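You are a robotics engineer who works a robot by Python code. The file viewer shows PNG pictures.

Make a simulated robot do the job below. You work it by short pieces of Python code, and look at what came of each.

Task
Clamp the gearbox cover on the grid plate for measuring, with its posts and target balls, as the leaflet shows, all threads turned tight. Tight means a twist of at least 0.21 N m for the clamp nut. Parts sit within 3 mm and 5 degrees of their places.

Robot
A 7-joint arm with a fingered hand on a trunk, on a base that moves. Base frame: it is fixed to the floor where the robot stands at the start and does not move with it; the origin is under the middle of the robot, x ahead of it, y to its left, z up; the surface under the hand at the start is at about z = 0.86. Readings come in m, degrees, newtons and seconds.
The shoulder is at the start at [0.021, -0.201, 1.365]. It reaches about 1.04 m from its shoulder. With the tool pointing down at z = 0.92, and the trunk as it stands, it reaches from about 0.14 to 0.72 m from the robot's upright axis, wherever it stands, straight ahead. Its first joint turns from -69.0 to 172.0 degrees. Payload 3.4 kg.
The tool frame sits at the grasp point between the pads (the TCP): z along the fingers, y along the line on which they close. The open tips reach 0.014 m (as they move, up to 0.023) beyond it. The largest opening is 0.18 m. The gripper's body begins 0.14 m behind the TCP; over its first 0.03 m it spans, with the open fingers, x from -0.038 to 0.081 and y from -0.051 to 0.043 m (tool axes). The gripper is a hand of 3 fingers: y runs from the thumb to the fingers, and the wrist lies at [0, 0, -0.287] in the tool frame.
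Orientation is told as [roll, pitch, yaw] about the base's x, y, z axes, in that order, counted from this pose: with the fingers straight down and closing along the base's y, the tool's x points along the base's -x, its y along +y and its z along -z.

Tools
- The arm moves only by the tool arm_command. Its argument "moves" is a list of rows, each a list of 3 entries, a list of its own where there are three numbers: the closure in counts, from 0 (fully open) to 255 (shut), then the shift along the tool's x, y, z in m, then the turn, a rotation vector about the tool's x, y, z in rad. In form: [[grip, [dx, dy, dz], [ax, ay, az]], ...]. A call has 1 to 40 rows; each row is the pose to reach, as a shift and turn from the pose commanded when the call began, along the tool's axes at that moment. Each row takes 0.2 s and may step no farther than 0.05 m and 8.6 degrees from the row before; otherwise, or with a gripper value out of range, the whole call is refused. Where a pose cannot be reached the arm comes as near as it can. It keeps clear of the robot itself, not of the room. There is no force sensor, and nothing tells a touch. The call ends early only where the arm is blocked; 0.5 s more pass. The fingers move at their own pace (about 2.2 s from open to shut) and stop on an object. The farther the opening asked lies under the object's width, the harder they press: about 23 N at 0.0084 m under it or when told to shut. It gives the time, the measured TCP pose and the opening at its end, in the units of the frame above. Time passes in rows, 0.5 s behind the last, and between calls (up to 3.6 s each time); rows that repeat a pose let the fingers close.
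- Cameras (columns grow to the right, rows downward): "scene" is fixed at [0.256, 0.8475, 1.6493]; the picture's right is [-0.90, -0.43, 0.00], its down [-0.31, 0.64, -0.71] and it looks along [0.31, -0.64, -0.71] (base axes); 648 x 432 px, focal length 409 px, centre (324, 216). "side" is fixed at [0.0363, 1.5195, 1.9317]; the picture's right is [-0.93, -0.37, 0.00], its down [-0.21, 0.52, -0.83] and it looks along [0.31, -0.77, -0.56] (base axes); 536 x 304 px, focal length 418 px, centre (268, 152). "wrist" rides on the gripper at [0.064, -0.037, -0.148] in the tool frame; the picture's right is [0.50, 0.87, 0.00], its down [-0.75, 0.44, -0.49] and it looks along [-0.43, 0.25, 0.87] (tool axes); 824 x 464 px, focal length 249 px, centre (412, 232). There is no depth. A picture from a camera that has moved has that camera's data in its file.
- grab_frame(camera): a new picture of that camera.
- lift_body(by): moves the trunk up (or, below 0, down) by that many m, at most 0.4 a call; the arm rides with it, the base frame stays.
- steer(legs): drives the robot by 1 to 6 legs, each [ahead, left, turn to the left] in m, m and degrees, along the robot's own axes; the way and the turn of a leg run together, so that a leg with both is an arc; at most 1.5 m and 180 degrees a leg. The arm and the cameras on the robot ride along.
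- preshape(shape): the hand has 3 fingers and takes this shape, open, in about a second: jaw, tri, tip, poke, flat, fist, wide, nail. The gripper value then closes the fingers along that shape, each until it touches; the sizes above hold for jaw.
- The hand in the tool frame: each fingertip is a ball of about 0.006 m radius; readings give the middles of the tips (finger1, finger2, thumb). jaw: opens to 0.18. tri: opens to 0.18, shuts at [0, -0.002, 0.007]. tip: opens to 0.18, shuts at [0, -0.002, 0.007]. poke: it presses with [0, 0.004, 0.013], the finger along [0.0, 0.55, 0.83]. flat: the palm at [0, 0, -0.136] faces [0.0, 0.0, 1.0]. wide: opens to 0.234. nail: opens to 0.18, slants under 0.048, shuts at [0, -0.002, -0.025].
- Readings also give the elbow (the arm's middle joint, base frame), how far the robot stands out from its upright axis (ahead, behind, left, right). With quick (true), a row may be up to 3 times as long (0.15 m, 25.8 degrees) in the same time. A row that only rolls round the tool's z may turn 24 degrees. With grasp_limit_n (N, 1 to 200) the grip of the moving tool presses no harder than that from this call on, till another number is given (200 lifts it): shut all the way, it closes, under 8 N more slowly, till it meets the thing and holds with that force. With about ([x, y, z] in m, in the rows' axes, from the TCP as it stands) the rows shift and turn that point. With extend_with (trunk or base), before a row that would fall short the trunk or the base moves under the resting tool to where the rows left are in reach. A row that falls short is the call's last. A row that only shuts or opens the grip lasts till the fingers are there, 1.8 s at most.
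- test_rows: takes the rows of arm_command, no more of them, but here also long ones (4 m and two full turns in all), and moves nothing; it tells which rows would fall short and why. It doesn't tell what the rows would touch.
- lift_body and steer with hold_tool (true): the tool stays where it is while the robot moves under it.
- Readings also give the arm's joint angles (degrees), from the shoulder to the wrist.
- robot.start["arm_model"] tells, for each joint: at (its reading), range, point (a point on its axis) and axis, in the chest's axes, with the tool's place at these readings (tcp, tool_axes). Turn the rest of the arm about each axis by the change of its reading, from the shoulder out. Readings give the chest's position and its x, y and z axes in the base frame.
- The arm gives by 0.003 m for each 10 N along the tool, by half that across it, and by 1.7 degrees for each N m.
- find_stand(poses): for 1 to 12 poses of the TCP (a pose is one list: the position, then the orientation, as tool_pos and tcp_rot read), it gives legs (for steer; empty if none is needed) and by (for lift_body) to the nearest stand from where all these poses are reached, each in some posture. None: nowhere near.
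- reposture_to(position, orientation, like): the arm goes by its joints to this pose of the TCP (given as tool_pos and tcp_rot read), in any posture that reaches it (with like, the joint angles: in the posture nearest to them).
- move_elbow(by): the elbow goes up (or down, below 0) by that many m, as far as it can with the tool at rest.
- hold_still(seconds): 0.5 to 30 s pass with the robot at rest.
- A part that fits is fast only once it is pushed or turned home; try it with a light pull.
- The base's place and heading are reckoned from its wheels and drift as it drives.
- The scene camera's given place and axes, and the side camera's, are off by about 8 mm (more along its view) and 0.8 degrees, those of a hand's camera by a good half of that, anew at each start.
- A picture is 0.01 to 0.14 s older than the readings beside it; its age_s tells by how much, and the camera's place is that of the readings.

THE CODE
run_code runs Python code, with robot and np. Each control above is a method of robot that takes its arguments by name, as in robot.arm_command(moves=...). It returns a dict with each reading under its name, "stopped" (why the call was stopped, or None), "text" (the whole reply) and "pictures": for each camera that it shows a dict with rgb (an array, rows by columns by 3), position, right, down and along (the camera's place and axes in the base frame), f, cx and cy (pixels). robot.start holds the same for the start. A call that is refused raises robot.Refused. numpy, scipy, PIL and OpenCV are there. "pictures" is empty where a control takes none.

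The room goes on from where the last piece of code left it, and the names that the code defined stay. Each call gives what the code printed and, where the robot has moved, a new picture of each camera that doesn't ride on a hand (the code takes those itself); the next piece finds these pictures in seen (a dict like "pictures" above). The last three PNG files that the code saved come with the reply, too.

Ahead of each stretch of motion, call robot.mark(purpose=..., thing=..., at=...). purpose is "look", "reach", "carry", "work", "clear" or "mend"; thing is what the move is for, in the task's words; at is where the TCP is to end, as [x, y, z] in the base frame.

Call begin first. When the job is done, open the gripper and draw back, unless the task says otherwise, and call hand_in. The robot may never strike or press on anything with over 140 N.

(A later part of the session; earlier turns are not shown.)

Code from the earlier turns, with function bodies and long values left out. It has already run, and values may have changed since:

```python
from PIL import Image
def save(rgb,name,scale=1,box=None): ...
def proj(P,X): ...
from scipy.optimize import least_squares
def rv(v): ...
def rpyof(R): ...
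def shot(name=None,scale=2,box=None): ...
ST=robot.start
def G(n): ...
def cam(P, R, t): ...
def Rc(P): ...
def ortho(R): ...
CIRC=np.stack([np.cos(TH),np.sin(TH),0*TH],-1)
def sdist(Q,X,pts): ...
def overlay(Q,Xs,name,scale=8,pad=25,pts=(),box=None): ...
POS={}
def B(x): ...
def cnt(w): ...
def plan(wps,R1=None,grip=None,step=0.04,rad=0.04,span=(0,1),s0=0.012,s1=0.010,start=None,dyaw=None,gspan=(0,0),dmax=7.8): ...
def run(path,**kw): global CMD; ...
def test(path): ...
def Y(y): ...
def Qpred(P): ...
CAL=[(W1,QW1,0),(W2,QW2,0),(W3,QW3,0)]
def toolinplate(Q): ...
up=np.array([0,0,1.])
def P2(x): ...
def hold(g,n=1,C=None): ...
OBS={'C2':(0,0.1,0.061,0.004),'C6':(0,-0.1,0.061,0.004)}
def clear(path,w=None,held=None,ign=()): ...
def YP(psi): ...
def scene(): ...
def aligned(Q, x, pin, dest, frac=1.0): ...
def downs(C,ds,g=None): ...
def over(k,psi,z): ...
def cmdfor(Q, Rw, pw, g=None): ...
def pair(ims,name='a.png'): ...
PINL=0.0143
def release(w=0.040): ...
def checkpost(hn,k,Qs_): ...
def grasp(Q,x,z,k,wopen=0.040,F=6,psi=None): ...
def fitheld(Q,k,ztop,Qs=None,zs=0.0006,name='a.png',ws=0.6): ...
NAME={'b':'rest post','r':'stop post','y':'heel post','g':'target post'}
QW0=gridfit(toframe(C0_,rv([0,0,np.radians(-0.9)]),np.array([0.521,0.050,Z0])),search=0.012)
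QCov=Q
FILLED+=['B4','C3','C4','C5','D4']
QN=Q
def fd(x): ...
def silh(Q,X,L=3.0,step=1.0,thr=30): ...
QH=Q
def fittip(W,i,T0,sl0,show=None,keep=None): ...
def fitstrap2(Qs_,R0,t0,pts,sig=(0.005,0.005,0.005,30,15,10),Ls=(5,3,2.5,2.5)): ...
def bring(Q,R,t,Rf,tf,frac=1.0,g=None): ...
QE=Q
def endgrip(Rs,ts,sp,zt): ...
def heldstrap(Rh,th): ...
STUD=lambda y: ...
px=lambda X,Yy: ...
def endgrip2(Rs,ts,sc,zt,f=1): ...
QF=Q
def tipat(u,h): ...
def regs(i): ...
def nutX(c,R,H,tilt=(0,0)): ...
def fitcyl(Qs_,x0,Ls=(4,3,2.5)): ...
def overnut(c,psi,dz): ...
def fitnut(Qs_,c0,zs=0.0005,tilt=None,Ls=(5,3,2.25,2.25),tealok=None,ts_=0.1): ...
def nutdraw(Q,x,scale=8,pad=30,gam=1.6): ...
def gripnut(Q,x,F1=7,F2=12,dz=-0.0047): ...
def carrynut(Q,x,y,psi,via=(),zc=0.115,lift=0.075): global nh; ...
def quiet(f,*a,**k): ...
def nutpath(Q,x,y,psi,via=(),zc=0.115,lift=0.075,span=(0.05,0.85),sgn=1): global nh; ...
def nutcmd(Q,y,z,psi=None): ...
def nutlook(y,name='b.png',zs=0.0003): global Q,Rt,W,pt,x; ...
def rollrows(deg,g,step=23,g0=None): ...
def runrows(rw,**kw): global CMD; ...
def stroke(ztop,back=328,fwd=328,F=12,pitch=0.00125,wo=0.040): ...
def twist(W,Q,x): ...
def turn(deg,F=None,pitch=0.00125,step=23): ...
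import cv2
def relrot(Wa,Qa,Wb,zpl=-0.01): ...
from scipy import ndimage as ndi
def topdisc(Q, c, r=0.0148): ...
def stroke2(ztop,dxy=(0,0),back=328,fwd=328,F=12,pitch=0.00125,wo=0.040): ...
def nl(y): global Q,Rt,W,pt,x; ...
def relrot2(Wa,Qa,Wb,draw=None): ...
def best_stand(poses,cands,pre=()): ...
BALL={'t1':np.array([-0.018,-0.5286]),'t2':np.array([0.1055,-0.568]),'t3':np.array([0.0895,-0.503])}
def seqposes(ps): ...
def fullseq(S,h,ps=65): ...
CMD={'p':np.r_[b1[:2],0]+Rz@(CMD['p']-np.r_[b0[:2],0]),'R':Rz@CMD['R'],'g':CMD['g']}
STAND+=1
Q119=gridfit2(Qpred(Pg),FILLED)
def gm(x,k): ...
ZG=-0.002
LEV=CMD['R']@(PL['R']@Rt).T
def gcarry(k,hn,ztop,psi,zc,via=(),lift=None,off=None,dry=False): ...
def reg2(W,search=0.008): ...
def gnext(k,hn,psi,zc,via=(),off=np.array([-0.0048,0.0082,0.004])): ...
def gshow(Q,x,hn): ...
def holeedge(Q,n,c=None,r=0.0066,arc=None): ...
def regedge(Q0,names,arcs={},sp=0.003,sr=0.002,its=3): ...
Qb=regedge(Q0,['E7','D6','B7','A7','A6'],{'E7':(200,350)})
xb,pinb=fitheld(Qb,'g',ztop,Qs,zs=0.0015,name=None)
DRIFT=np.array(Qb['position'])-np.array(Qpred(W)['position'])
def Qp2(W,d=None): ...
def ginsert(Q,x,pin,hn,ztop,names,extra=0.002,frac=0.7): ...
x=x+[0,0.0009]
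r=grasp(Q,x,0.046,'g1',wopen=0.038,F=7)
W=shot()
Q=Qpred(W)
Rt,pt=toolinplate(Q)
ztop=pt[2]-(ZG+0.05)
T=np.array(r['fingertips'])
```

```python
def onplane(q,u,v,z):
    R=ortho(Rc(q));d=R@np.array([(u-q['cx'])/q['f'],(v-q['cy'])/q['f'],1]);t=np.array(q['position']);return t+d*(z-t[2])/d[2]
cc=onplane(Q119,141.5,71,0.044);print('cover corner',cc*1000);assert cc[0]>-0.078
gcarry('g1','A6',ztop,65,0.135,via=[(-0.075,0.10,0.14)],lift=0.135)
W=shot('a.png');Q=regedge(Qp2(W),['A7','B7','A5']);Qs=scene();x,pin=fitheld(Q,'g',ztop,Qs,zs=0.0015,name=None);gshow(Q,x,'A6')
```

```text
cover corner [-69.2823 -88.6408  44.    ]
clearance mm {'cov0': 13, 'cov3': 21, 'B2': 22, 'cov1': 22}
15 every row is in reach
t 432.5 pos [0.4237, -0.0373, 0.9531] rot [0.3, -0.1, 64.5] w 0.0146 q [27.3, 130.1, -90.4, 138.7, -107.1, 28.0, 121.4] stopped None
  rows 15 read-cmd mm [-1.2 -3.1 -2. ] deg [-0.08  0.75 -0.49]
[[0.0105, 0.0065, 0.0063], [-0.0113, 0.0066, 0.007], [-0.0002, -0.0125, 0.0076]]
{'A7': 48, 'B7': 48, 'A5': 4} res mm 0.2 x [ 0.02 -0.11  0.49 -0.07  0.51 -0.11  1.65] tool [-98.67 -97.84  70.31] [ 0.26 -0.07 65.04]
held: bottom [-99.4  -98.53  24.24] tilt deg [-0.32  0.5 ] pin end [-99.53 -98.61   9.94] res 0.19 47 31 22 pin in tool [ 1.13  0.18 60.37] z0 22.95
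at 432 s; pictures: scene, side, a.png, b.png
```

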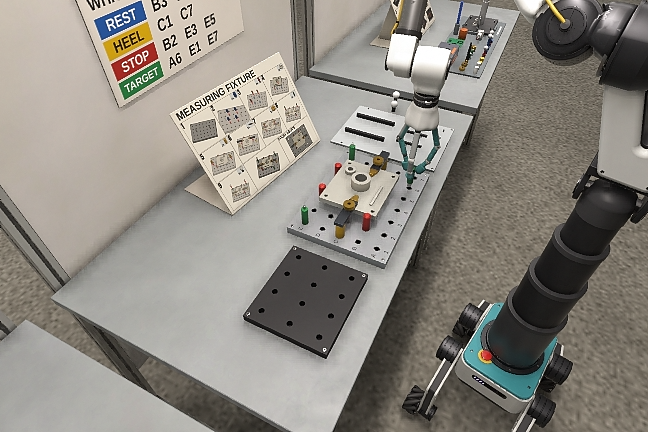

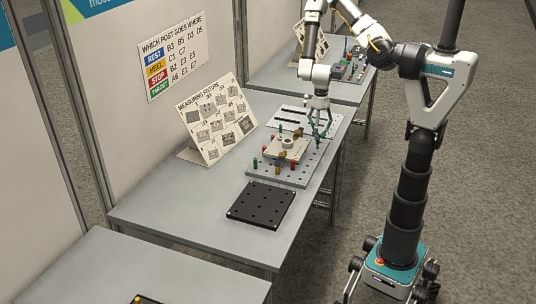

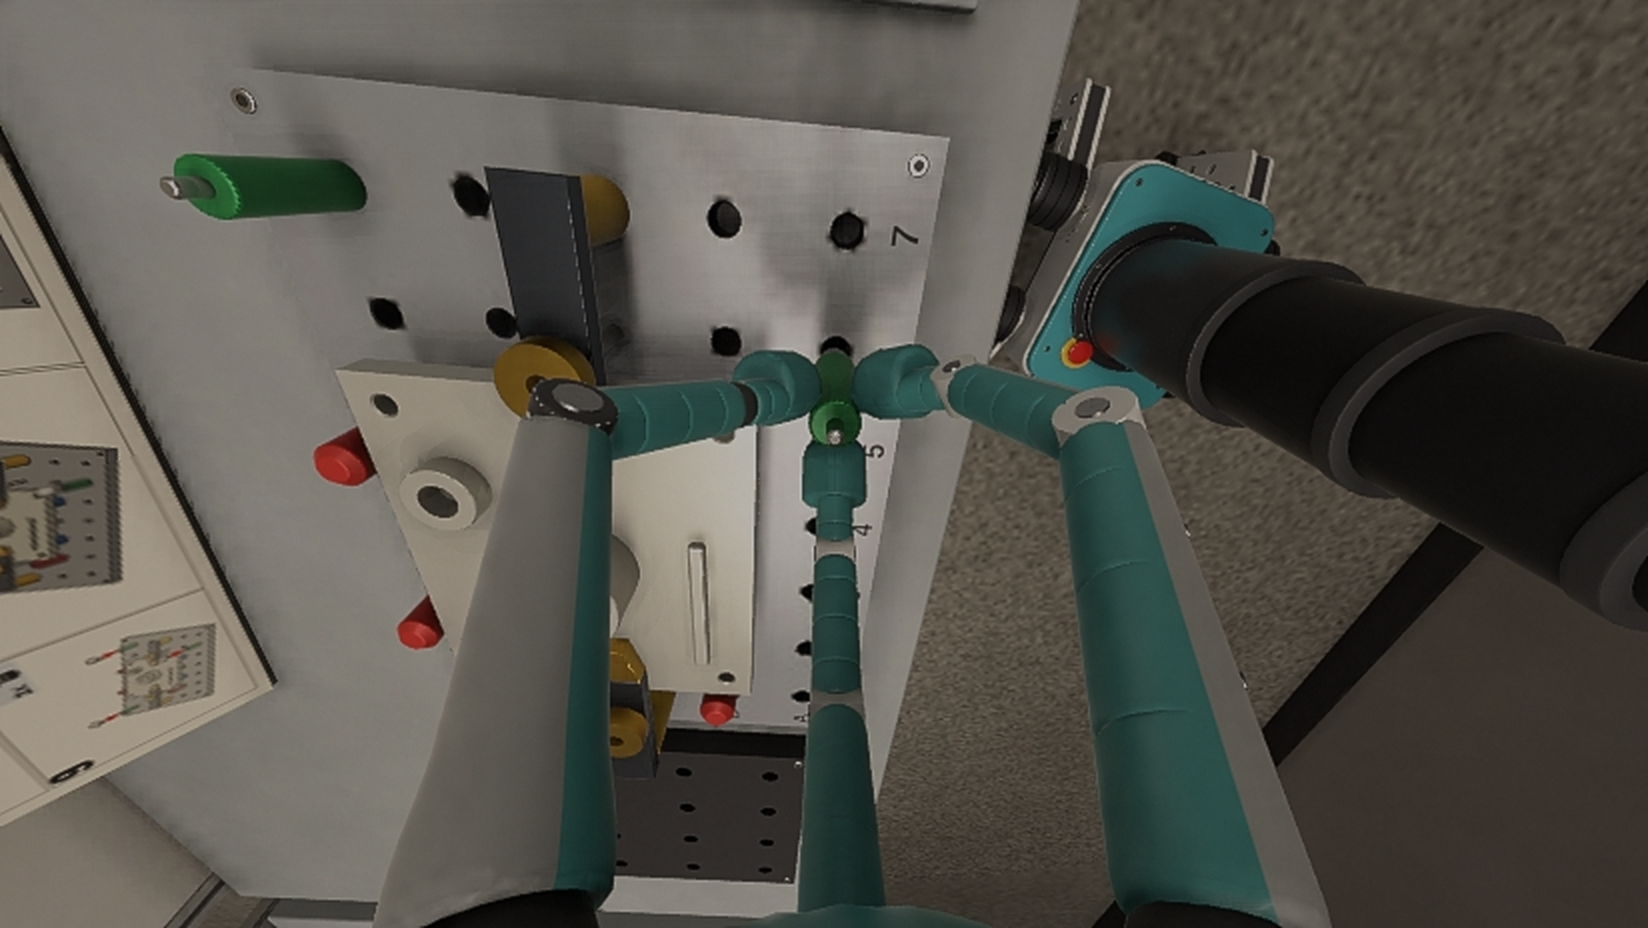

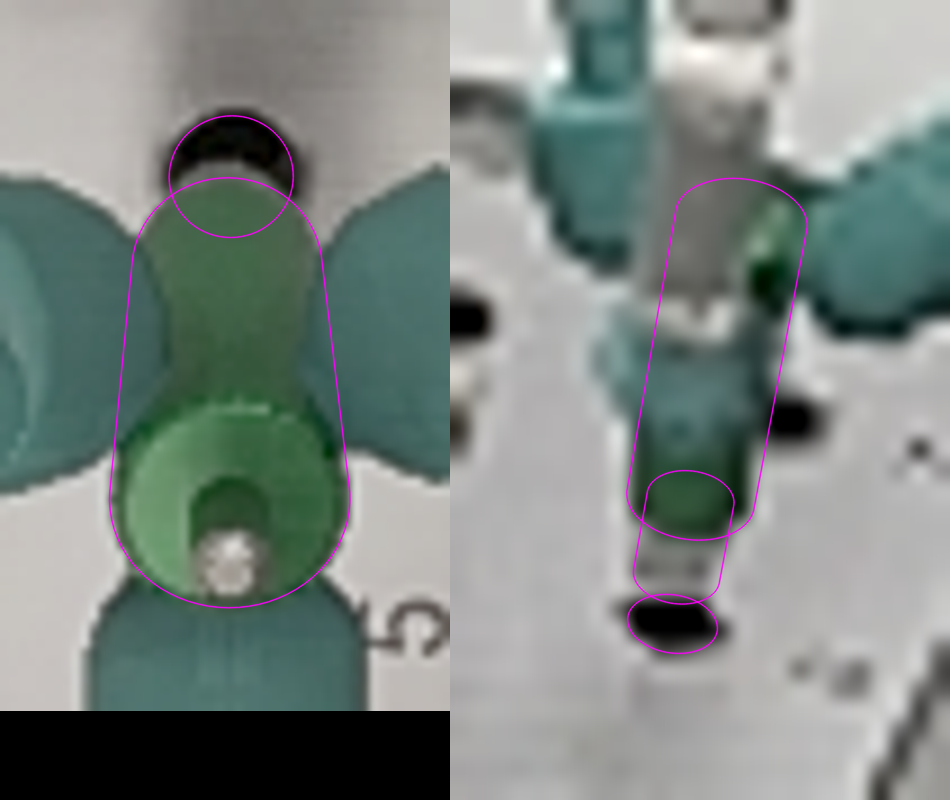

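```python
Qb=regedge(Q,['A7','B7','B6','E6','A6'],{'A6':(200,350)});xb,pinb=fitheld(Qb,'g',ztop,Qs,zs=0.0015,name=None);CAL.append((W,Qb,STAND))
checkpost('E7','g',[Qb,Qs]);QA6=Qb
assert np.linalg.norm(pinb-pin)<0.001
Q,x=ginsert(Qb,xb,pinb,'A6',ztop,['A7','B7','B6','E6'])
```

```text
{'A7': 48, 'B7': 48, 'B6': 43, 'E6': 48, 'A6': 20} res mm 0.22 x [-0.   -0.49 -2.38  0.05  0.    0.12  1.62] tool [-98.52 -97.84  70.68] [ 0.21 -0.09 64.77]
held: bottom [-99.21 -98.51  24.57] tilt deg [-0.3   0.45] pin end [-99.33 -98.59  10.27] res 0.2 47 31 22 pin in tool [ 1.12  0.19 60.41] z0 23.31
E7 off mm [ 0.1  0.3 -0.2] tilt [-0.  -0.6] 0.101 [308, 59]
t 434.5 pos [0.4215, -0.0385, 0.9289] rot [-0.1, -0.4, 64.5] w 0.0147 q [31.0, 125.8, -93.9, 137.8, -115.2, 30.2, 128.3] stopped None
  rows 8 read-cmd mm [-2.4 -2.7  0.4] deg [-0.18  0.58 -0.49]
{'A7': 48, 'B7': 48, 'B6': 32, 'E6': 48} res mm 0.23 x [ 0.02 -0.47 -1.75 -0.2   0.35 -0.14  1.77] tool [-100.45  -99.83   45.95] [-0.15 -0.48 64.76]
held: bottom [-100.21  -99.84   -0.11] tilt deg [ 0.53 -0.45] pin end [-100.1   -99.7   -14.41] res 0.11 49 31 21 pin in tool [ 0.24 -0.1  60.36] z0 -1.42
at 435 s; pictures: scene, side, b.png
```

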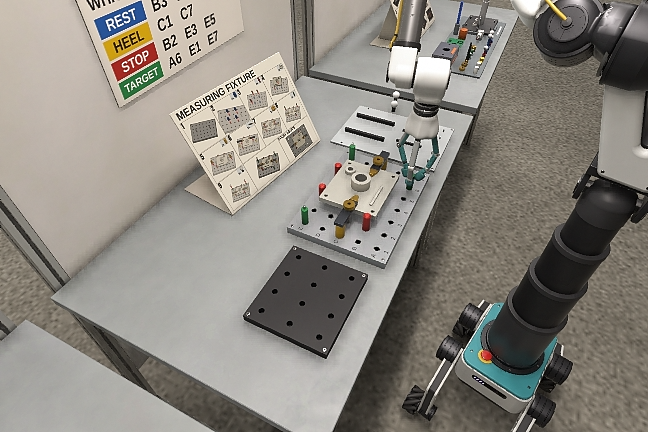

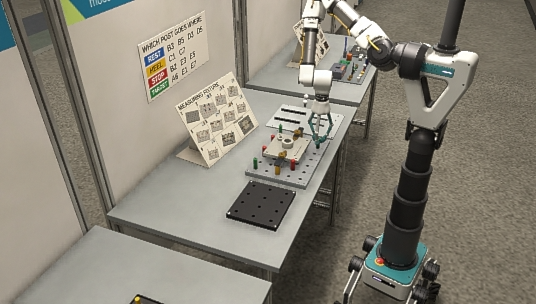

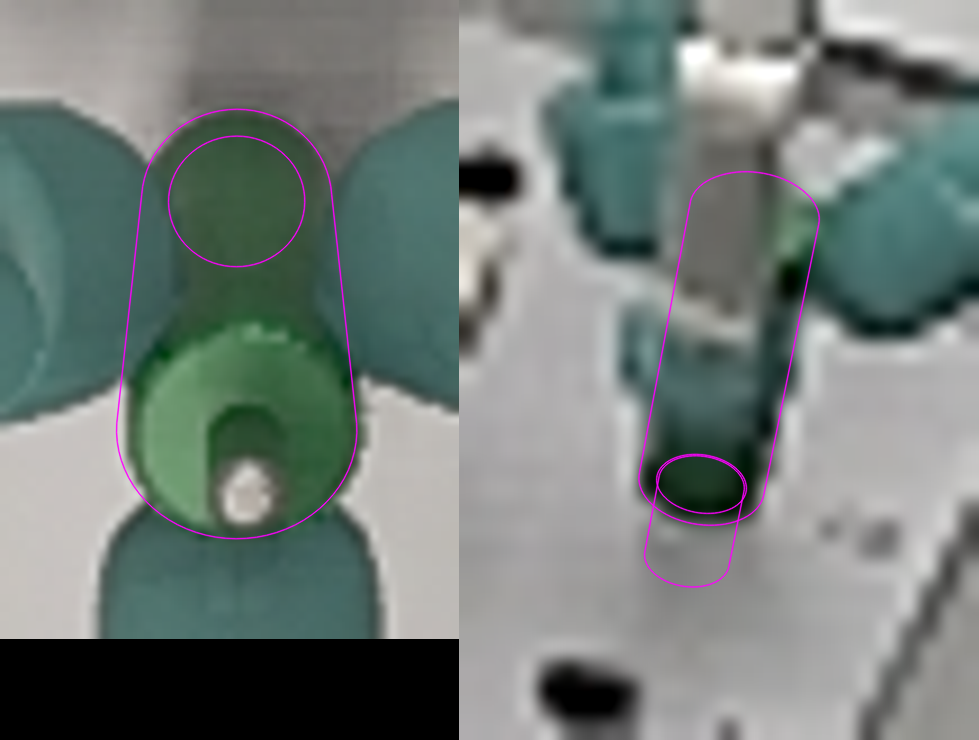

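```python
ims=[]
for nm in ['QF','QE','QN','QH','Q84','QW0','QCov']:
    q=globals()[nm];row=[]
    for k,b in BALL.items():
        c=np.r_[b,0.0];uv=proj(q,c);d=(c-q['position'])@q['along']
        print(nm,k,np.round(uv),round(d,3),np.round(q['position'],3))
        if d>0.05 and 5<uv[0]<819 and 5<uv[1]<459:
            s=int(0.04*q['f']/d);im=Image.fromarray(np.clip(255*(q['rgb']/255.)**(1/1.3),0,255).astype(np.uint8)).crop((int(uv[0])-s,int(uv[1])-s,int(uv[0])+s,int(uv[1])+s)).resize((320,320),Image.BICUBIC);ims.append((nm,k,np.array(im)))
print([(a,b) for a,b,_ in ims]);L=[i[2] for i in ims];L+=[np.zeros((320,320,3),np.uint8)]*((-len(L))%6)
save(np.vstack([np.hstack(L[i:i+6]) for i in range(0,len(L),6)]),'a.png')
```

```text
QF t1 [457. 409.] 0.313 [ 0.32  -0.429  0.163]
QF t2 [521. 351.] 0.255 [ 0.32  -0.429  0.163]
QF t3 [455. 355.] 0.259 [ 0.32  -0.429  0.163]
QE t1 [578. 309.] 0.301 [ 0.002 -0.227  0.218]
QE t2 [703. 270.] 0.271 [ 0.002 -0.227  0.218]
QE t3 [666. 243.] 0.254 [ 0.002 -0.227  0.218]
QN t1 [783.  49.] 0.162 [-0.005 -0.289  0.202]
QN t2 [1074. -350.] 0.099 [-0.005 -0.289  0.202]
QN t3 [ 858. -232.] 0.112 [-0.005 -0.289  0.202]
QH t1 [495. 412.] 0.253 [-0.065 -0.238  0.136]
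QH t2 [613. 428.] 0.262 [-0.065 -0.238  0.136]
QH t3 [613. 394.] 0.233 [-0.065 -0.238  0.136]
Q84 t1 [752. 374.] 0.417 [0.063 0.172 0.238]
Q84 t2 [855. 340.] 0.373 [0.063 0.172 0.238]
Q84 t3 [823. 332.] 0.364 [0.063 0.172 0.238]
QW0 t1 [378. 187.] 0.373 [-0.152 -0.546  0.357]
QW0 t2 [324. 237.] 0.416 [-0.152 -0.546  0.357]
QW0 t3 [364. 246.] 0.425 [-0.152 -0.546  0.357]
QCov t1 [655. 167.] 0.234 [ 0.173 -0.392  0.235]
QCov t2 [670.  -6.] 0.174 [ 0.173 -0.392  0.235]
QCov t3 [586.  83.] 0.201 [ 0.173 -0.392  0.235]
[('QF', 't1'), ('QF', 't2'), ('QF', 't3'), ('QE', 't1'), ('QE', 't2'), ('QE', 't3'), ('QN', 't1'), ('QH', 't1'), ('QH', 't2'), ('QH', 't3'), ('Q84', 't1'), ('QW0', 't1'), ('QW0', 't2'), ('QW0', 't3'), ('QCov', 't1'), ('QCov', 't3')]
at 435 s; pictures: a.png
```

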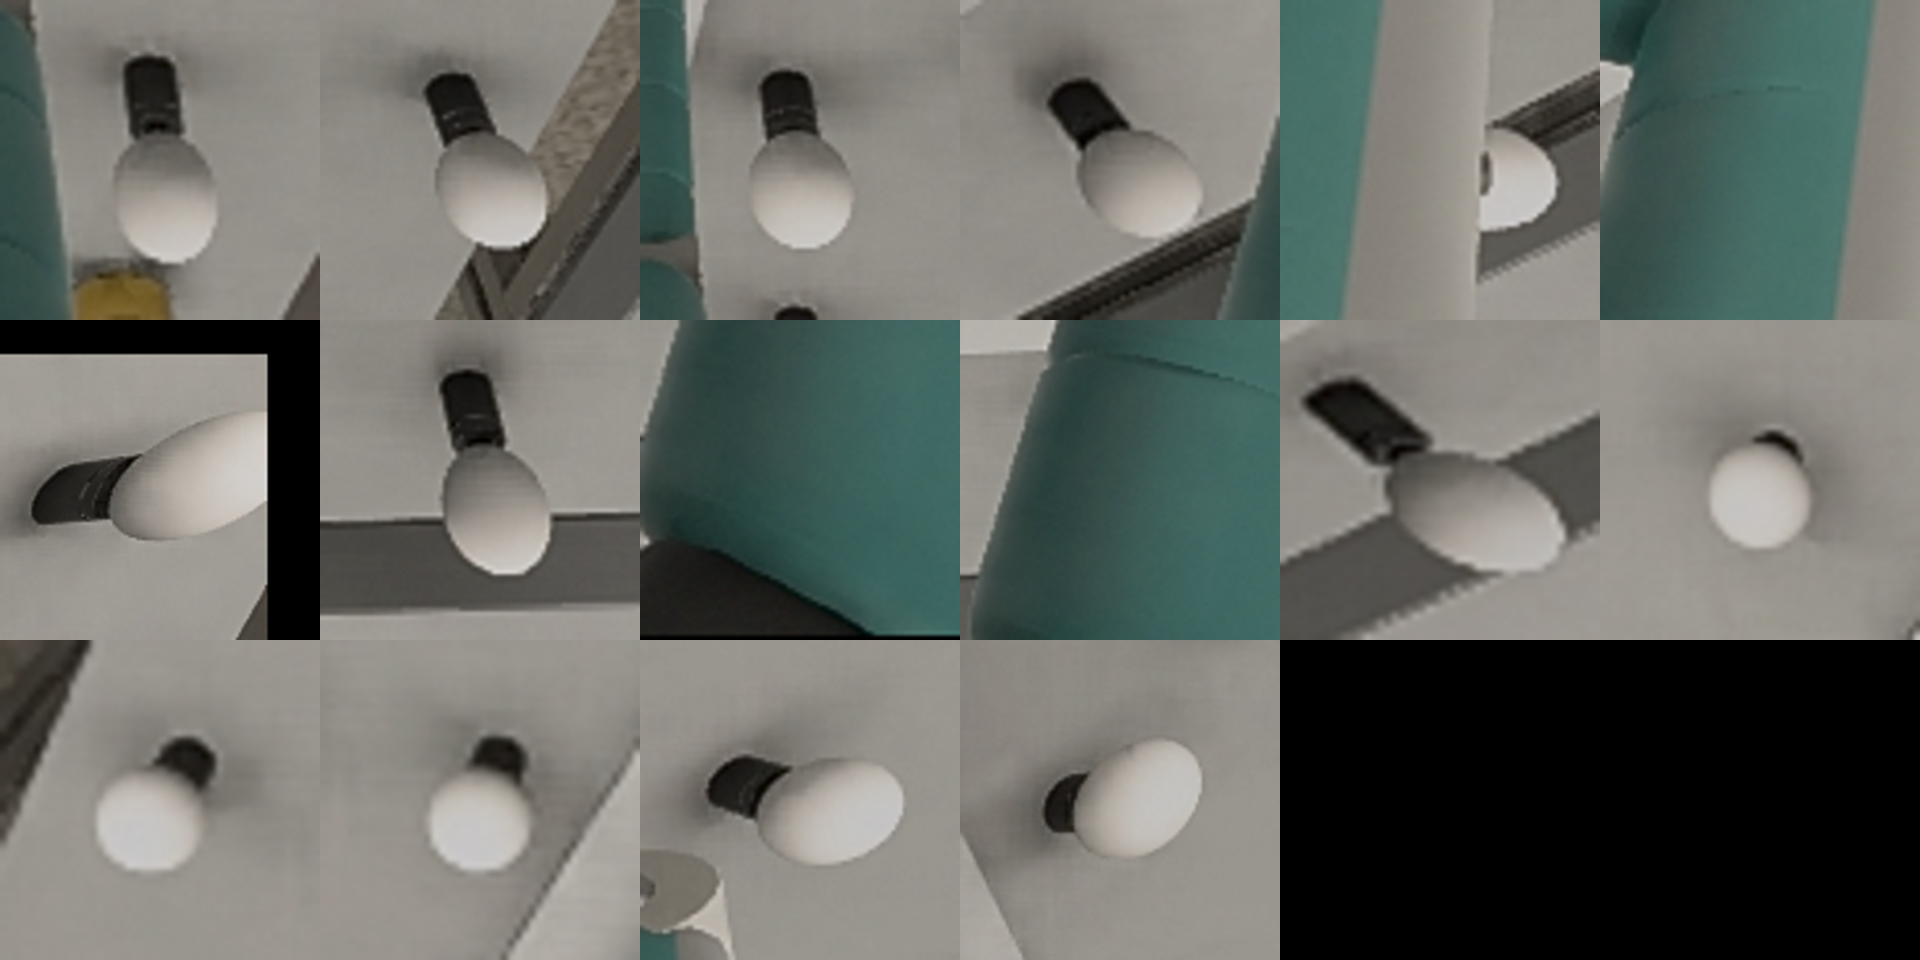

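```python
def limb(Q,c,r,n=72):
    v=np.array(Q['position'])-c;D=np.linalg.norm(v);v/=D;a=np.cross(v,[0.3,0.5,0.1]);a/=np.linalg.norm(a);b=np.cross(v,a);th=np.linspace(0,2*np.pi,n,endpoint=False)
    return c+v*r*r/D+r*np.sqrt(1-(r/D)**2)*(np.cos(th)[:,None]*a+np.sin(th)[:,None]*b)
def gradedges(Q,p,nm,L,minl=10,teal=True,sign=0):
    ts=np.arange(-L,L+.01,0.25);uv=(p[:,None,:]+nm[:,None,:]*ts[None,:,None]-0.5).astype(np.float32)
    C=cv2.remap(np.asarray(Q['rgb']).astype(np.float32),uv[...,0],uv[...,1],cv2.INTER_LINEAR);lum=C.mean(-1);out=[];idx=[]
    for i in range(len(p)):
        if not(2<p[i,0]<Q['rgb'].shape[1]-2 and 2<p[i,1]<Q['rgb'].shape[0]-2): continue
        tl=(C[i,:,1]-C[i,:,0])/(C[i].sum(-1)+10)>0.04
        if (tl[:len(ts)//2].any() if not teal else tl.any()): continue
        g=np.gradient(ndi.gaussian_filter1d(lum[i],1.5,mode='nearest'))*4;g=np.abs(g) if sign==0 else g*sign;j=np.argmax(g)
        if g[j]<minl or j<1 or j>len(ts)-2: continue
        m=(np.abs(ts-ts[j])<=1.01)&(g>0);t=(ts[m]*g[m]**2).sum()/(g[m]**2).sum();out.append(p[i]+nm[i]*t);idx.append(i)
    return np.array(out).reshape(-1,2),idx
def rays(Q,e):
    d=np.c_[(e[:,0]-Q['cx'])/Q['f'],(e[:,1]-Q['cy'])/Q['f'],np.ones(len(e))]@ortho(Rc(Q)).T;return d/np.linalg.norm(d,axis=1)[:,None]
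def balledges(Q,c,r,L,**kw):
    p=proj(Q,limb(Q,c,r));nm=p-p.mean(0);nm/=np.linalg.norm(nm,axis=1)[:,None];return gradedges(Q,p,nm,L,**kw)[0]
def ballres(Q,e,c,r):
    v=c-np.array(Q['position']);return (np.linalg.norm(np.cross(rays(Q,e),v),axis=1)-r)/np.linalg.norm(v)*Q['f']
def fitball(Qs_,c0,r=None,zs=None,Ls=(5,3,2),**kw):
    x=np.r_[c0,r or 0.0125]*1000;z0=x[2]
    for L in Ls:
        E=[balledges(q,x[:3]/1000,x[3]/1000,L if q['f']<300 else min(L,2.5),**kw) for q in Qs_]
        f=lambda y:np.concatenate([ballres(q,e,y[:3]/1000,y[3]/1000) for q,e in zip(Qs_,E) if len(e)]+[np.repeat((y[3]-r*1000)*10 if r else 0,25),np.repeat((y[2]-z0)/zs/1000*0.1 if zs else 0,16)])
        s=least_squares(f,x,loss='cauchy',f_scale=0.4);x=s.x
    n=sum(len(e) for e in E);print('ball',np.round(x,2),'res',np.median(np.abs(s.fun[:n])).round(2),[len(e) for e in E]);return x/1000
BC={}
for k,qs in (('t1',[QF,QE,QH,QW0,QCov,QN]),('t2',[QF,QW0]),('t3',[QF,QW0,QCov])):
    BC[k]=fitball(qs,np.r_[BALL[k],0.007])
c=BC['t1']
def sockX(c,R=np.eye(3),z0=-0.0288,z1=-0.0135,r=0.0066): return np.vstack([CIRC*r+[0,0,z0],CIRC*r+[0,0,z1]])@R.T+c[:3]
def bright(q,g=1.4):
    q=dict(q);q['rgb']=np.clip(255*(q['rgb']/255.)**(1/g),0,255);return q
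pair([overlay(bright(q),[limb(q,c[:3],c[3]),sockX(c)],None,9,6) for q in (QF,QH,QCov,QE)],'a.png')
```

```text
ball [ -17.9  -528.13    7.13   12.32] res 0.27 [64, 62, 65, 72, 69, 47]
ball [ 105.85 -567.05    7.38   12.36] res 0.22 [66, 72]
ball [  89.79 -502.17    7.39   12.25] res 0.21 [64, 72, 67]
at 435 s; pictures: a.png
```

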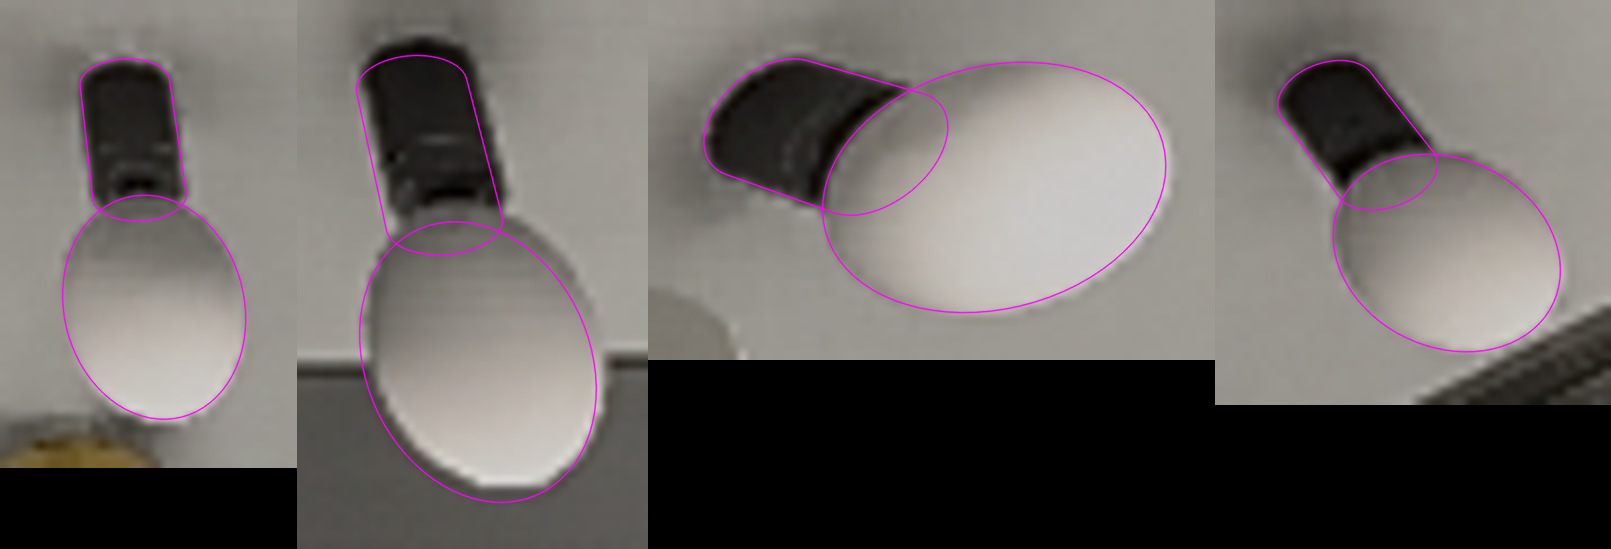

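```python
BR=0.0124;BZ=0.0073;SL=0.0288
for k in BALL: BALL[k]=BC[k][:2].copy();POS[k]=BALL[k];OBS[k]=(*BALL[k],0.020,0.0125)
NAME['t']='target ball'
def tnext(k,psi,zc,pre,via=(),off=np.array([0.003,0.006,0.003]),ign=(),w=0.042):
    c=P2(CMD['p']);e=over(k,psi,0.039)+off
    q=plan([B([c[0],c[1],zc])]+[B(v) for v in via]+[e+0.04*up,e],LEV@YP(psi),cnt(w),span=(0.12,0.85),s0=0.008,s1=0.007,step=0.045,rad=0.035,start=pre[-1],gspan=(0.15,0.15))
    cl=clear(pre+q,w+0.002,ign=ign);t=test(q+downs(q[-1],[0.026]));print(len(q),t.split('\n')[0],np.round([P2(a['p'])*1000 for a in q[:4]]).tolist())
    assert cl>0.005 and t.startswith('every')
    run(pre);robot.mark(purpose='reach',thing='target ball',at=[float(a) for a in over(k,psi,BZ+0.007)]);run(q)
    return tlook(k)
def tlook(k):
    W=shot('a.png');Q=Qp2(W);Rt,pt=toolinplate(Q);print('tool',np.round(pt*1000,1),np.round(rpyof(Rt),2))
    cf=fitball([Q],np.r_[BALL[k],BZ],r=BR,zs=0.00003,Ls=(9,5,3,2));cz=fitball([Q],cf[:3],r=BR,Ls=(2,2))
    overlay(bright(Q),[limb(Q,cf[:3],BR),sockX(cf)],'b.png',9,25);return Q,cf,cz
FILLED.append('A6');OBS['A6']=(*G('A6')[:2],0.060,0.0088)
robot.mark(purpose='clear',thing='target post',at=[float(a) for a in CMD['p']+0.05*up])
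Q,cf,cz=tnext('t3',65,0.105,release(0.036),ign=['A6'])
```

```text
clearance mm {'cov0': 4, 't3': 7, 'cov3': 10, 'cov2': 17}
15 every row is in reach [[-98.0, -94.0, 59.0], [-97.0, -96.0, 84.0], [-83.0, -126.0, 103.0], [-64.0, -165.0, 101.0]]
Traceback (most recent call last):
  File "code242", line 17, in <module>
    Q,cf,cz=tnext('t3',65,0.105,release(0.036),ign=['A6'])
            ~~~~~^^^^^^^^^^^^^^^^^^^^^^^^^^^^^^^^^^^^^^^^^
  File "code242", line 8, in tnext
    assert cl>0.005 and t.startswith('every')
           ^^^^^^^^^^^^^^^^^^^^^^^^^^^^^^^^^^
AssertionError
at 435 s; pictures: scene, side
```

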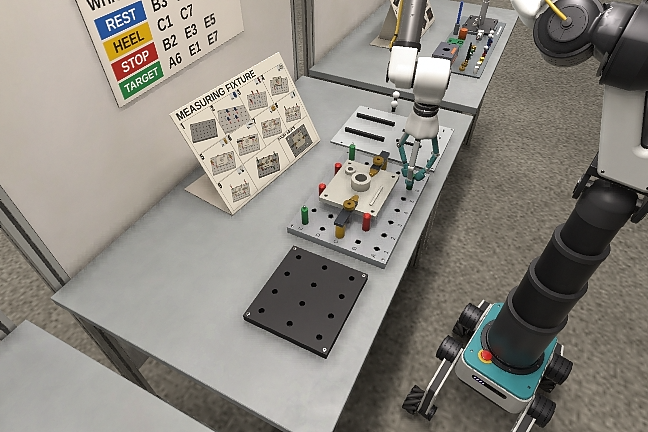

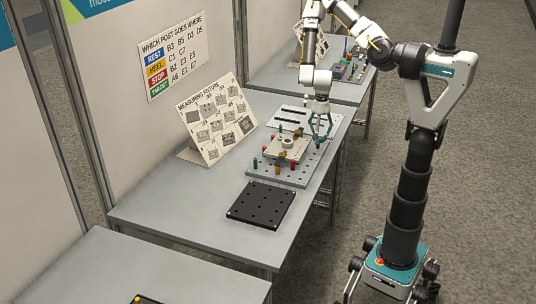

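```python
print(clear(release(0.036),0.036,ign=['A6']))
Q,cf,cz=tnext('t3',65,0.105,release(0.036),ign=['A6','cov0'])
```

```text
clearance mm {'cov0': 3, 'cov3': 10, 'cov1': 17, 'cov2': 17}
0.003241186125267321
clearance mm {'t3': 7, 'cov3': 10, 'cov2': 17, 'cov1': 18}
15 every row is in reach [[-98.0, -94.0, 59.0], [-97.0, -96.0, 84.0], [-83.0, -126.0, 103.0], [-64.0, -165.0, 101.0]]
t 435.9 pos [0.4209, -0.0372, 0.9284] rot [-0.1, -0.4, 64.5] w 0.0366 q [31.0, 125.6, -94.0, 137.8, -115.4, 30.3, 128.5] stopped None
  rows 2 read-cmd mm [-3.  -1.4 -0.6] deg [-0.18  0.58 -0.49]
t 439.9 pos [0.6052, -0.444, 0.922] rot [0.0, -0.4, 64.4] w 0.0426 q [64.9, 143.3, -144.2, 74.8, -29.2, 40.0, -7.6] stopped None
  rows 15 read-cmd mm [-7.3 -4.6 -2.3] deg [ 0.07  0.35 -0.59]
tool [  87.2 -504.7   39.9] [ 0.04 -0.35 64.85]
ball [  91.89 -501.42    7.3    12.4 ] res 0.16 [61]
ball [  91.75 -500.46    5.07   12.4 ] res 0.19 [61]
at 440 s; pictures: scene, side, a.png, b.png
```

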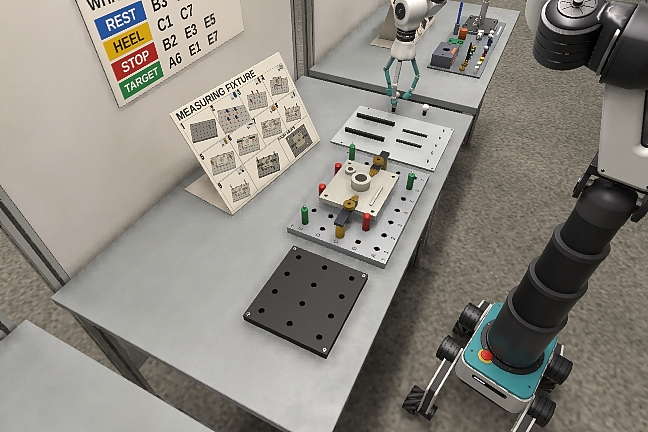

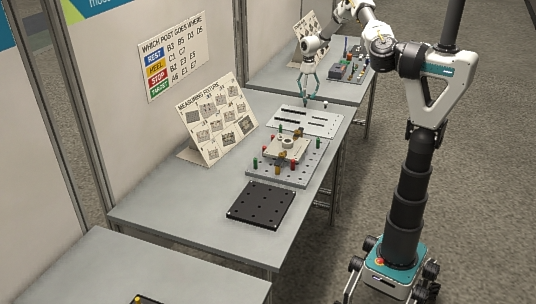

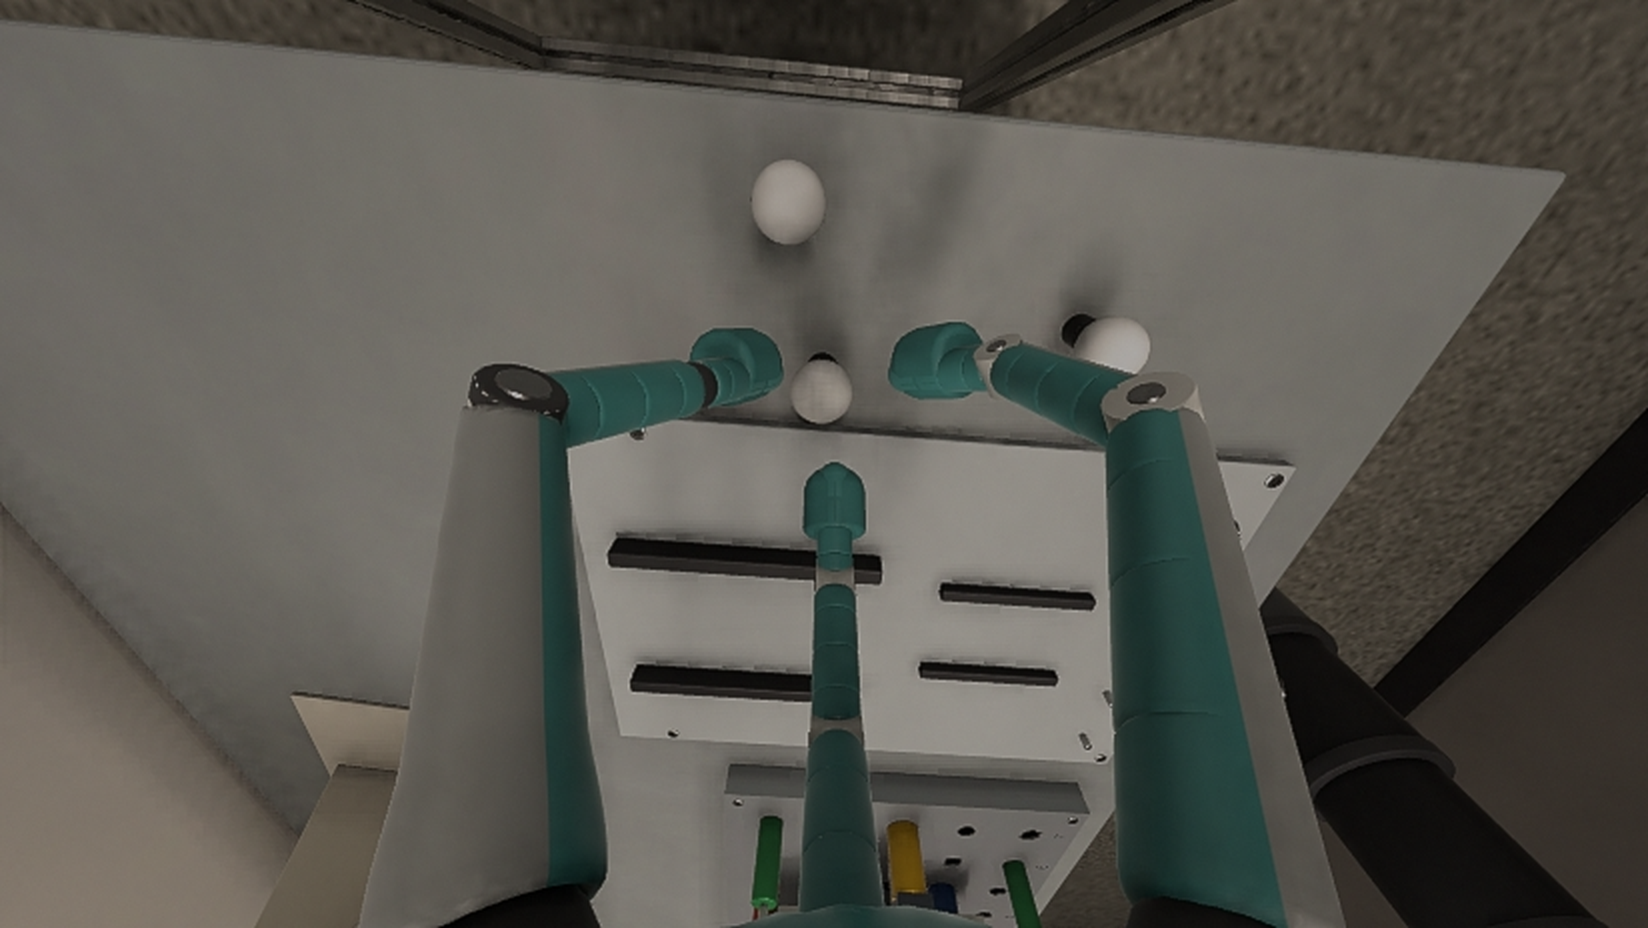

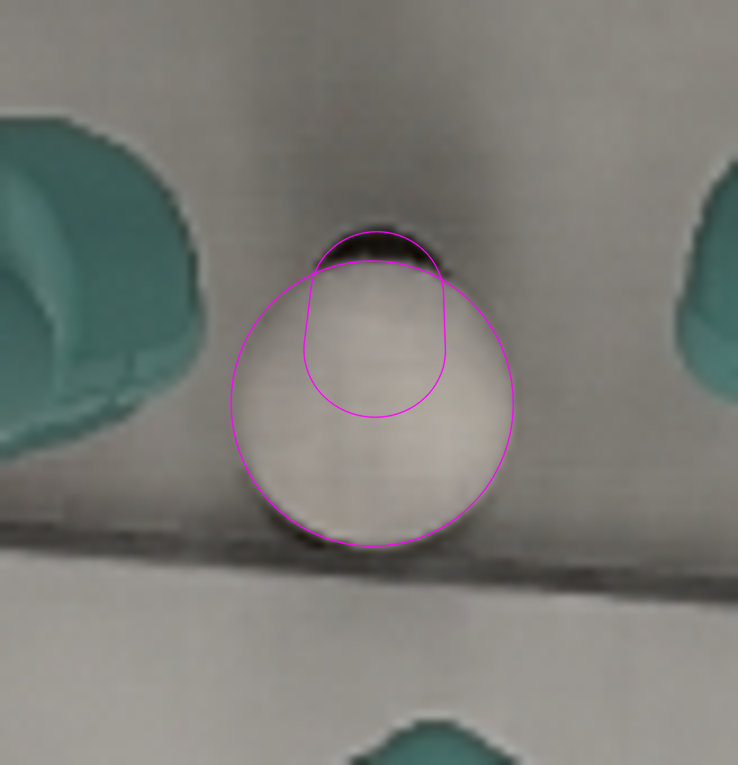

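```python
cs={k:fitball([Q],np.r_[BALL[k]+cf[:2]-BALL['t3'],BZ],r=BR,zs=0.00003,Ls=(6,3,2)) for k in BALL}
for k in cs: print(k,np.round((cs[k][:2]-BALL[k])*1000,2))
d=lambda a,b,P:np.linalg.norm(P[a][:2]-P[b][:2])
for a,b in (('t1','t2'),('t1','t3'),('t2','t3')): print(a,b,round(d(a,b,cs)*1000,2),round(d(a,b,BALL)*1000,2),'camera height error mm',round((d(a,b,cs)/d(a,b,BALL)-1)*(Q['position'][2]-BZ)*1000,2))
for k in cs: fitball([Q],cs[k][:3],r=None,zs=0.00003,Ls=(2,2))
QT3=Q
checkpost('A6','g',[scene(),Q]);checkpost('E7','g',[scene(),QA6]);checkpost('E1','g',[scene()])
```

```text
ball [ -15.56 -527.38    7.3    12.4 ] res 0.16 [45]
ball [ 107.81 -566.44    7.29   12.39] res 0.3 [71]
ball [  91.89 -501.42    7.3    12.4 ] res 0.16 [61]
t1 [2.33 0.75]
t2 [1.96 0.61]
t3 [2.1  0.75]
t1 t2 129.41 129.72 camera height error mm -0.45
t1 t3 110.55 110.77 camera height error mm -0.37
t2 t3 66.95 66.84 camera height error mm 0.3
ball [ -15.54 -527.27    7.3    12.5 ] res 0.16 [45]
ball [ 107.89 -566.47    7.29   12.12] res 0.22 [72]
ball [  91.78 -501.34    7.3    12.25] res 0.19 [61]
A6 off mm [ 0.5  0.5 -0.2] tilt [-0.7 -0.2] 0.161 [63, 110]
E7 off mm [ 0.1  0.3 -0.3] tilt [-0.  -0.6] 0.104 [59, 308]
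E1 off mm [ 13.9 -24.3 -30.2] tilt [2.8 2.1] 0.084 [65]
at 440 s; pictures: none, as the robot has not moved
```

```python
GB=np.array([0.0003,0.0003,0.007])
def tdown(Q,c,w=0.036):
    Rt,pt=toolinplate(Q);Rw=Y(rpyof(Rt)[2]);A=cmdfor(Q,Rw,c[:3]-Rw@GB)
    p=plan([A['p']+0.017*up,A['p']],A['R'],cnt(w),step=0.011,s0=0.008,s1=0.004,span=(0,0.4),rad=0.003,gspan=(0.6,0.6));t=test(p);assert t.startswith('every'),t
    return run(p)
def tlook2(k,z=BZ):
    W=shot();Q=Qp2(W);Rt,pt=toolinplate(Q);print('tool',np.round(pt*1000,1),np.round(rpyof(Rt),2))
    c0=pt+Rt@GB;cf=fitball([Q],np.r_[c0[:2],z],r=BR,zs=0.00003,Ls=(5,3,2));print('in tool',np.round(Rt.T@(cf[:3]-pt)*1000,2),np.round(np.array(ST['fingertips'])*1000,1).tolist())
    overlay(bright(Q),[limb(Q,cf[:3],BR),sockX(cf)],'b.png',9,25);return Q,cf
tdown(Q,cf);Q,cf=tlook2('t3')
cs={k:fitball([Q],np.r_[BALL[k]+cf[:2]-BALL['t3'],BZ],r=BR,zs=0.00003,Ls=(6,3,2)) for k in BALL}
for a,b in (('t1','t2'),('t1','t3'),('t2','t3')): print(a,b,'camera height error mm',round((d(a,b,cs)/d(a,b,BALL)-1)*(Q['position'][2]-BZ)*1000,2))
```

```text
t 441.2 pos [0.6108, -0.4404, 0.8981] rot [0.0, 0.4, 64.4] w 0.0345 q [67.7, 141.4, -145.8, 72.8, -30.7, 39.2, -5.9] stopped None
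  rows 4 read-cmd mm [-6.8 -4.4 -0.6] deg [-0.32  0.58 -0.59]
tool [  92.6 -501.4   15.6] [-0.01  0.38 64.87]
ball [  91.18 -501.55    7.3    12.4 ] res 0.21 [70]
in tool [0.67 1.2  8.33] [[19.6, 11.7, 7.5], [-20.8, 12.1, 8.3], [-0.2, -23.8, 6.4]]
ball [ -16.62 -527.72    7.3    12.4 ] res 0.16 [56]
ball [ 107.1  -566.81    7.29   12.39] res 0.28 [70]
ball [  91.18 -501.55    7.3    12.4 ] res 0.21 [69]
t1 t2 camera height error mm 0.02
t1 t3 camera height error mm 0.23
t2 t3 camera height error mm 0.81
at 441 s; pictures: scene, side, b.png
```

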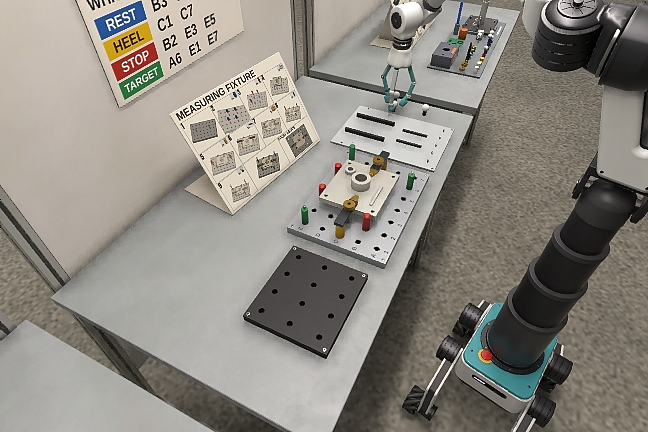

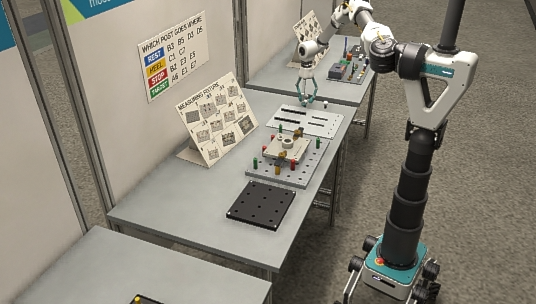

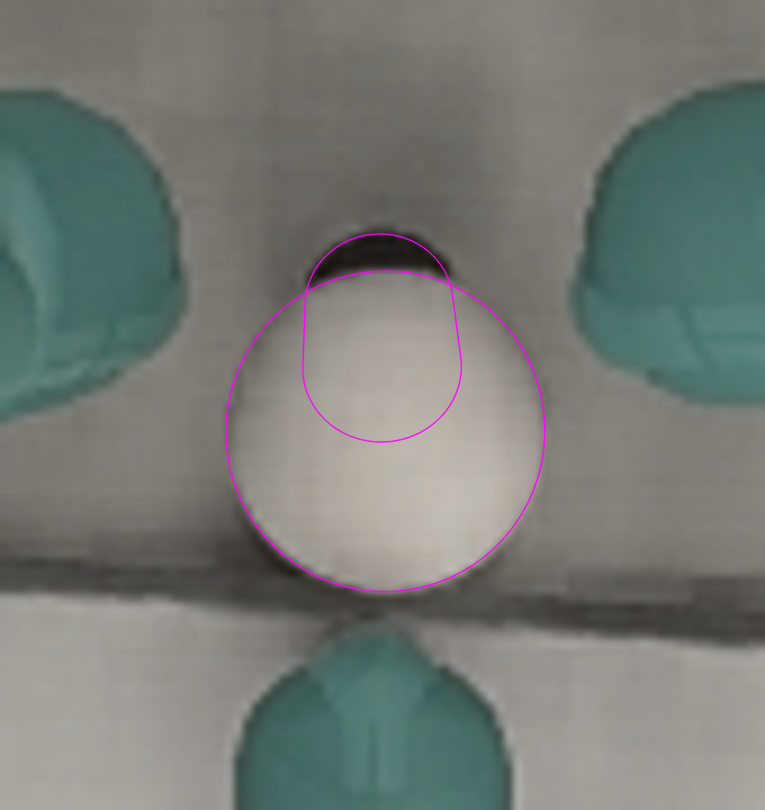

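```python
def tgrip(Q,c,F=6):
    Rt,pt=toolinplate(Q);Rw=Rt;A=cmdfor(Q,Rw,c[:3]-Rw@np.array([0.0002,0.0004,0.0067]));print(np.round((A['p']-CMD['p'])*1000,1))
    r=run([A]+hold(A['g'],1,A)+hold(255,2,A),grasp_limit_n=F);print(r['fingertips']);return r
def sockarc(Q,c,R,L=4,half=48):
    b=c[:3]-R@up*SL;v=np.array(Q['position'])-b;a0=np.arctan2(v[1],v[0]);th=a0+np.radians(np.linspace(-half,half,25))
    p=proj(Q,b+0.0066*np.stack([np.cos(th),np.sin(th),0*th],-1)@R.T);nm=p-proj(Q,b);nm/=np.linalg.norm(nm,axis=1)[:,None]
    return gradedges(Q,p,nm,L,minl=8,sign=1)[0]
def socktilt(Q,c,t0=(0,0),Ls=(3,2,1.5)):
    t=np.array(t0,float)
    for L in Ls:
        e=sockarc(Q,c,rv([t[0],t[1],0]),L)
        f=lambda y:np.r_[sdist(Q,sockX(c,rv([y[0]*0.03,y[1]*0.03,0]),r=SR),e),y*0.02]
        s=least_squares(f,t/0.03,loss='soft_l1',f_scale=0.3,jac='3-point');t=s.x*0.03
    print('socket tilt deg',np.round(np.degrees(t),2),len(e),np.median(np.abs(s.fun)).round(2));return t
SR=0.0066
t_ref=socktilt(Q,cf);t_ref2=socktilt(QT3,fitball([QT3],[0.0919,-0.5014,BZ],r=BR,zs=0.00003,Ls=(2,2)))
Qpre,cpre=Q,cf
r=tgrip(Q,cf);Q,cf=tlook2('t3');t=socktilt(Q,cf)
```

```text
socket tilt deg [-0.8   0.43] 25 0.07
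ball [  91.89 -501.42    7.3    12.4 ] res 0.16 [61]
socket tilt deg [-0.73  0.32] 25 0.08
[-0.9 -0.1 -1.6]
t 442.8 pos [0.6101, -0.4401, 0.8959] rot [0.1, 0.4, 64.4] w 0.0209 q [68.0, 141.4, -146.1, 72.8, -30.8, 39.0, -5.9] stopped None
  rows 4 read-cmd mm [-6.6 -4.1 -1.2] deg [-0.28  0.67 -0.59]
[[0.0145, 0.008, 0.0078], [-0.0143, 0.0082, 0.0066], [-0.0004, -0.0168, 0.0068]]
tool [  92.  -501.    12.9] [ 0.03  0.37 64.86]
ball [  91.51 -501.16    7.3    12.4 ] res 0.2 [40]
in tool [0.27 0.37 5.59] [[14.5, 8.0, 7.8], [-14.3, 8.2, 6.6], [-0.4, -16.8, 6.8]]
socket tilt deg [-1.51 -0.08] 25 0.07
at 443 s; pictures: scene, side, b.png
```

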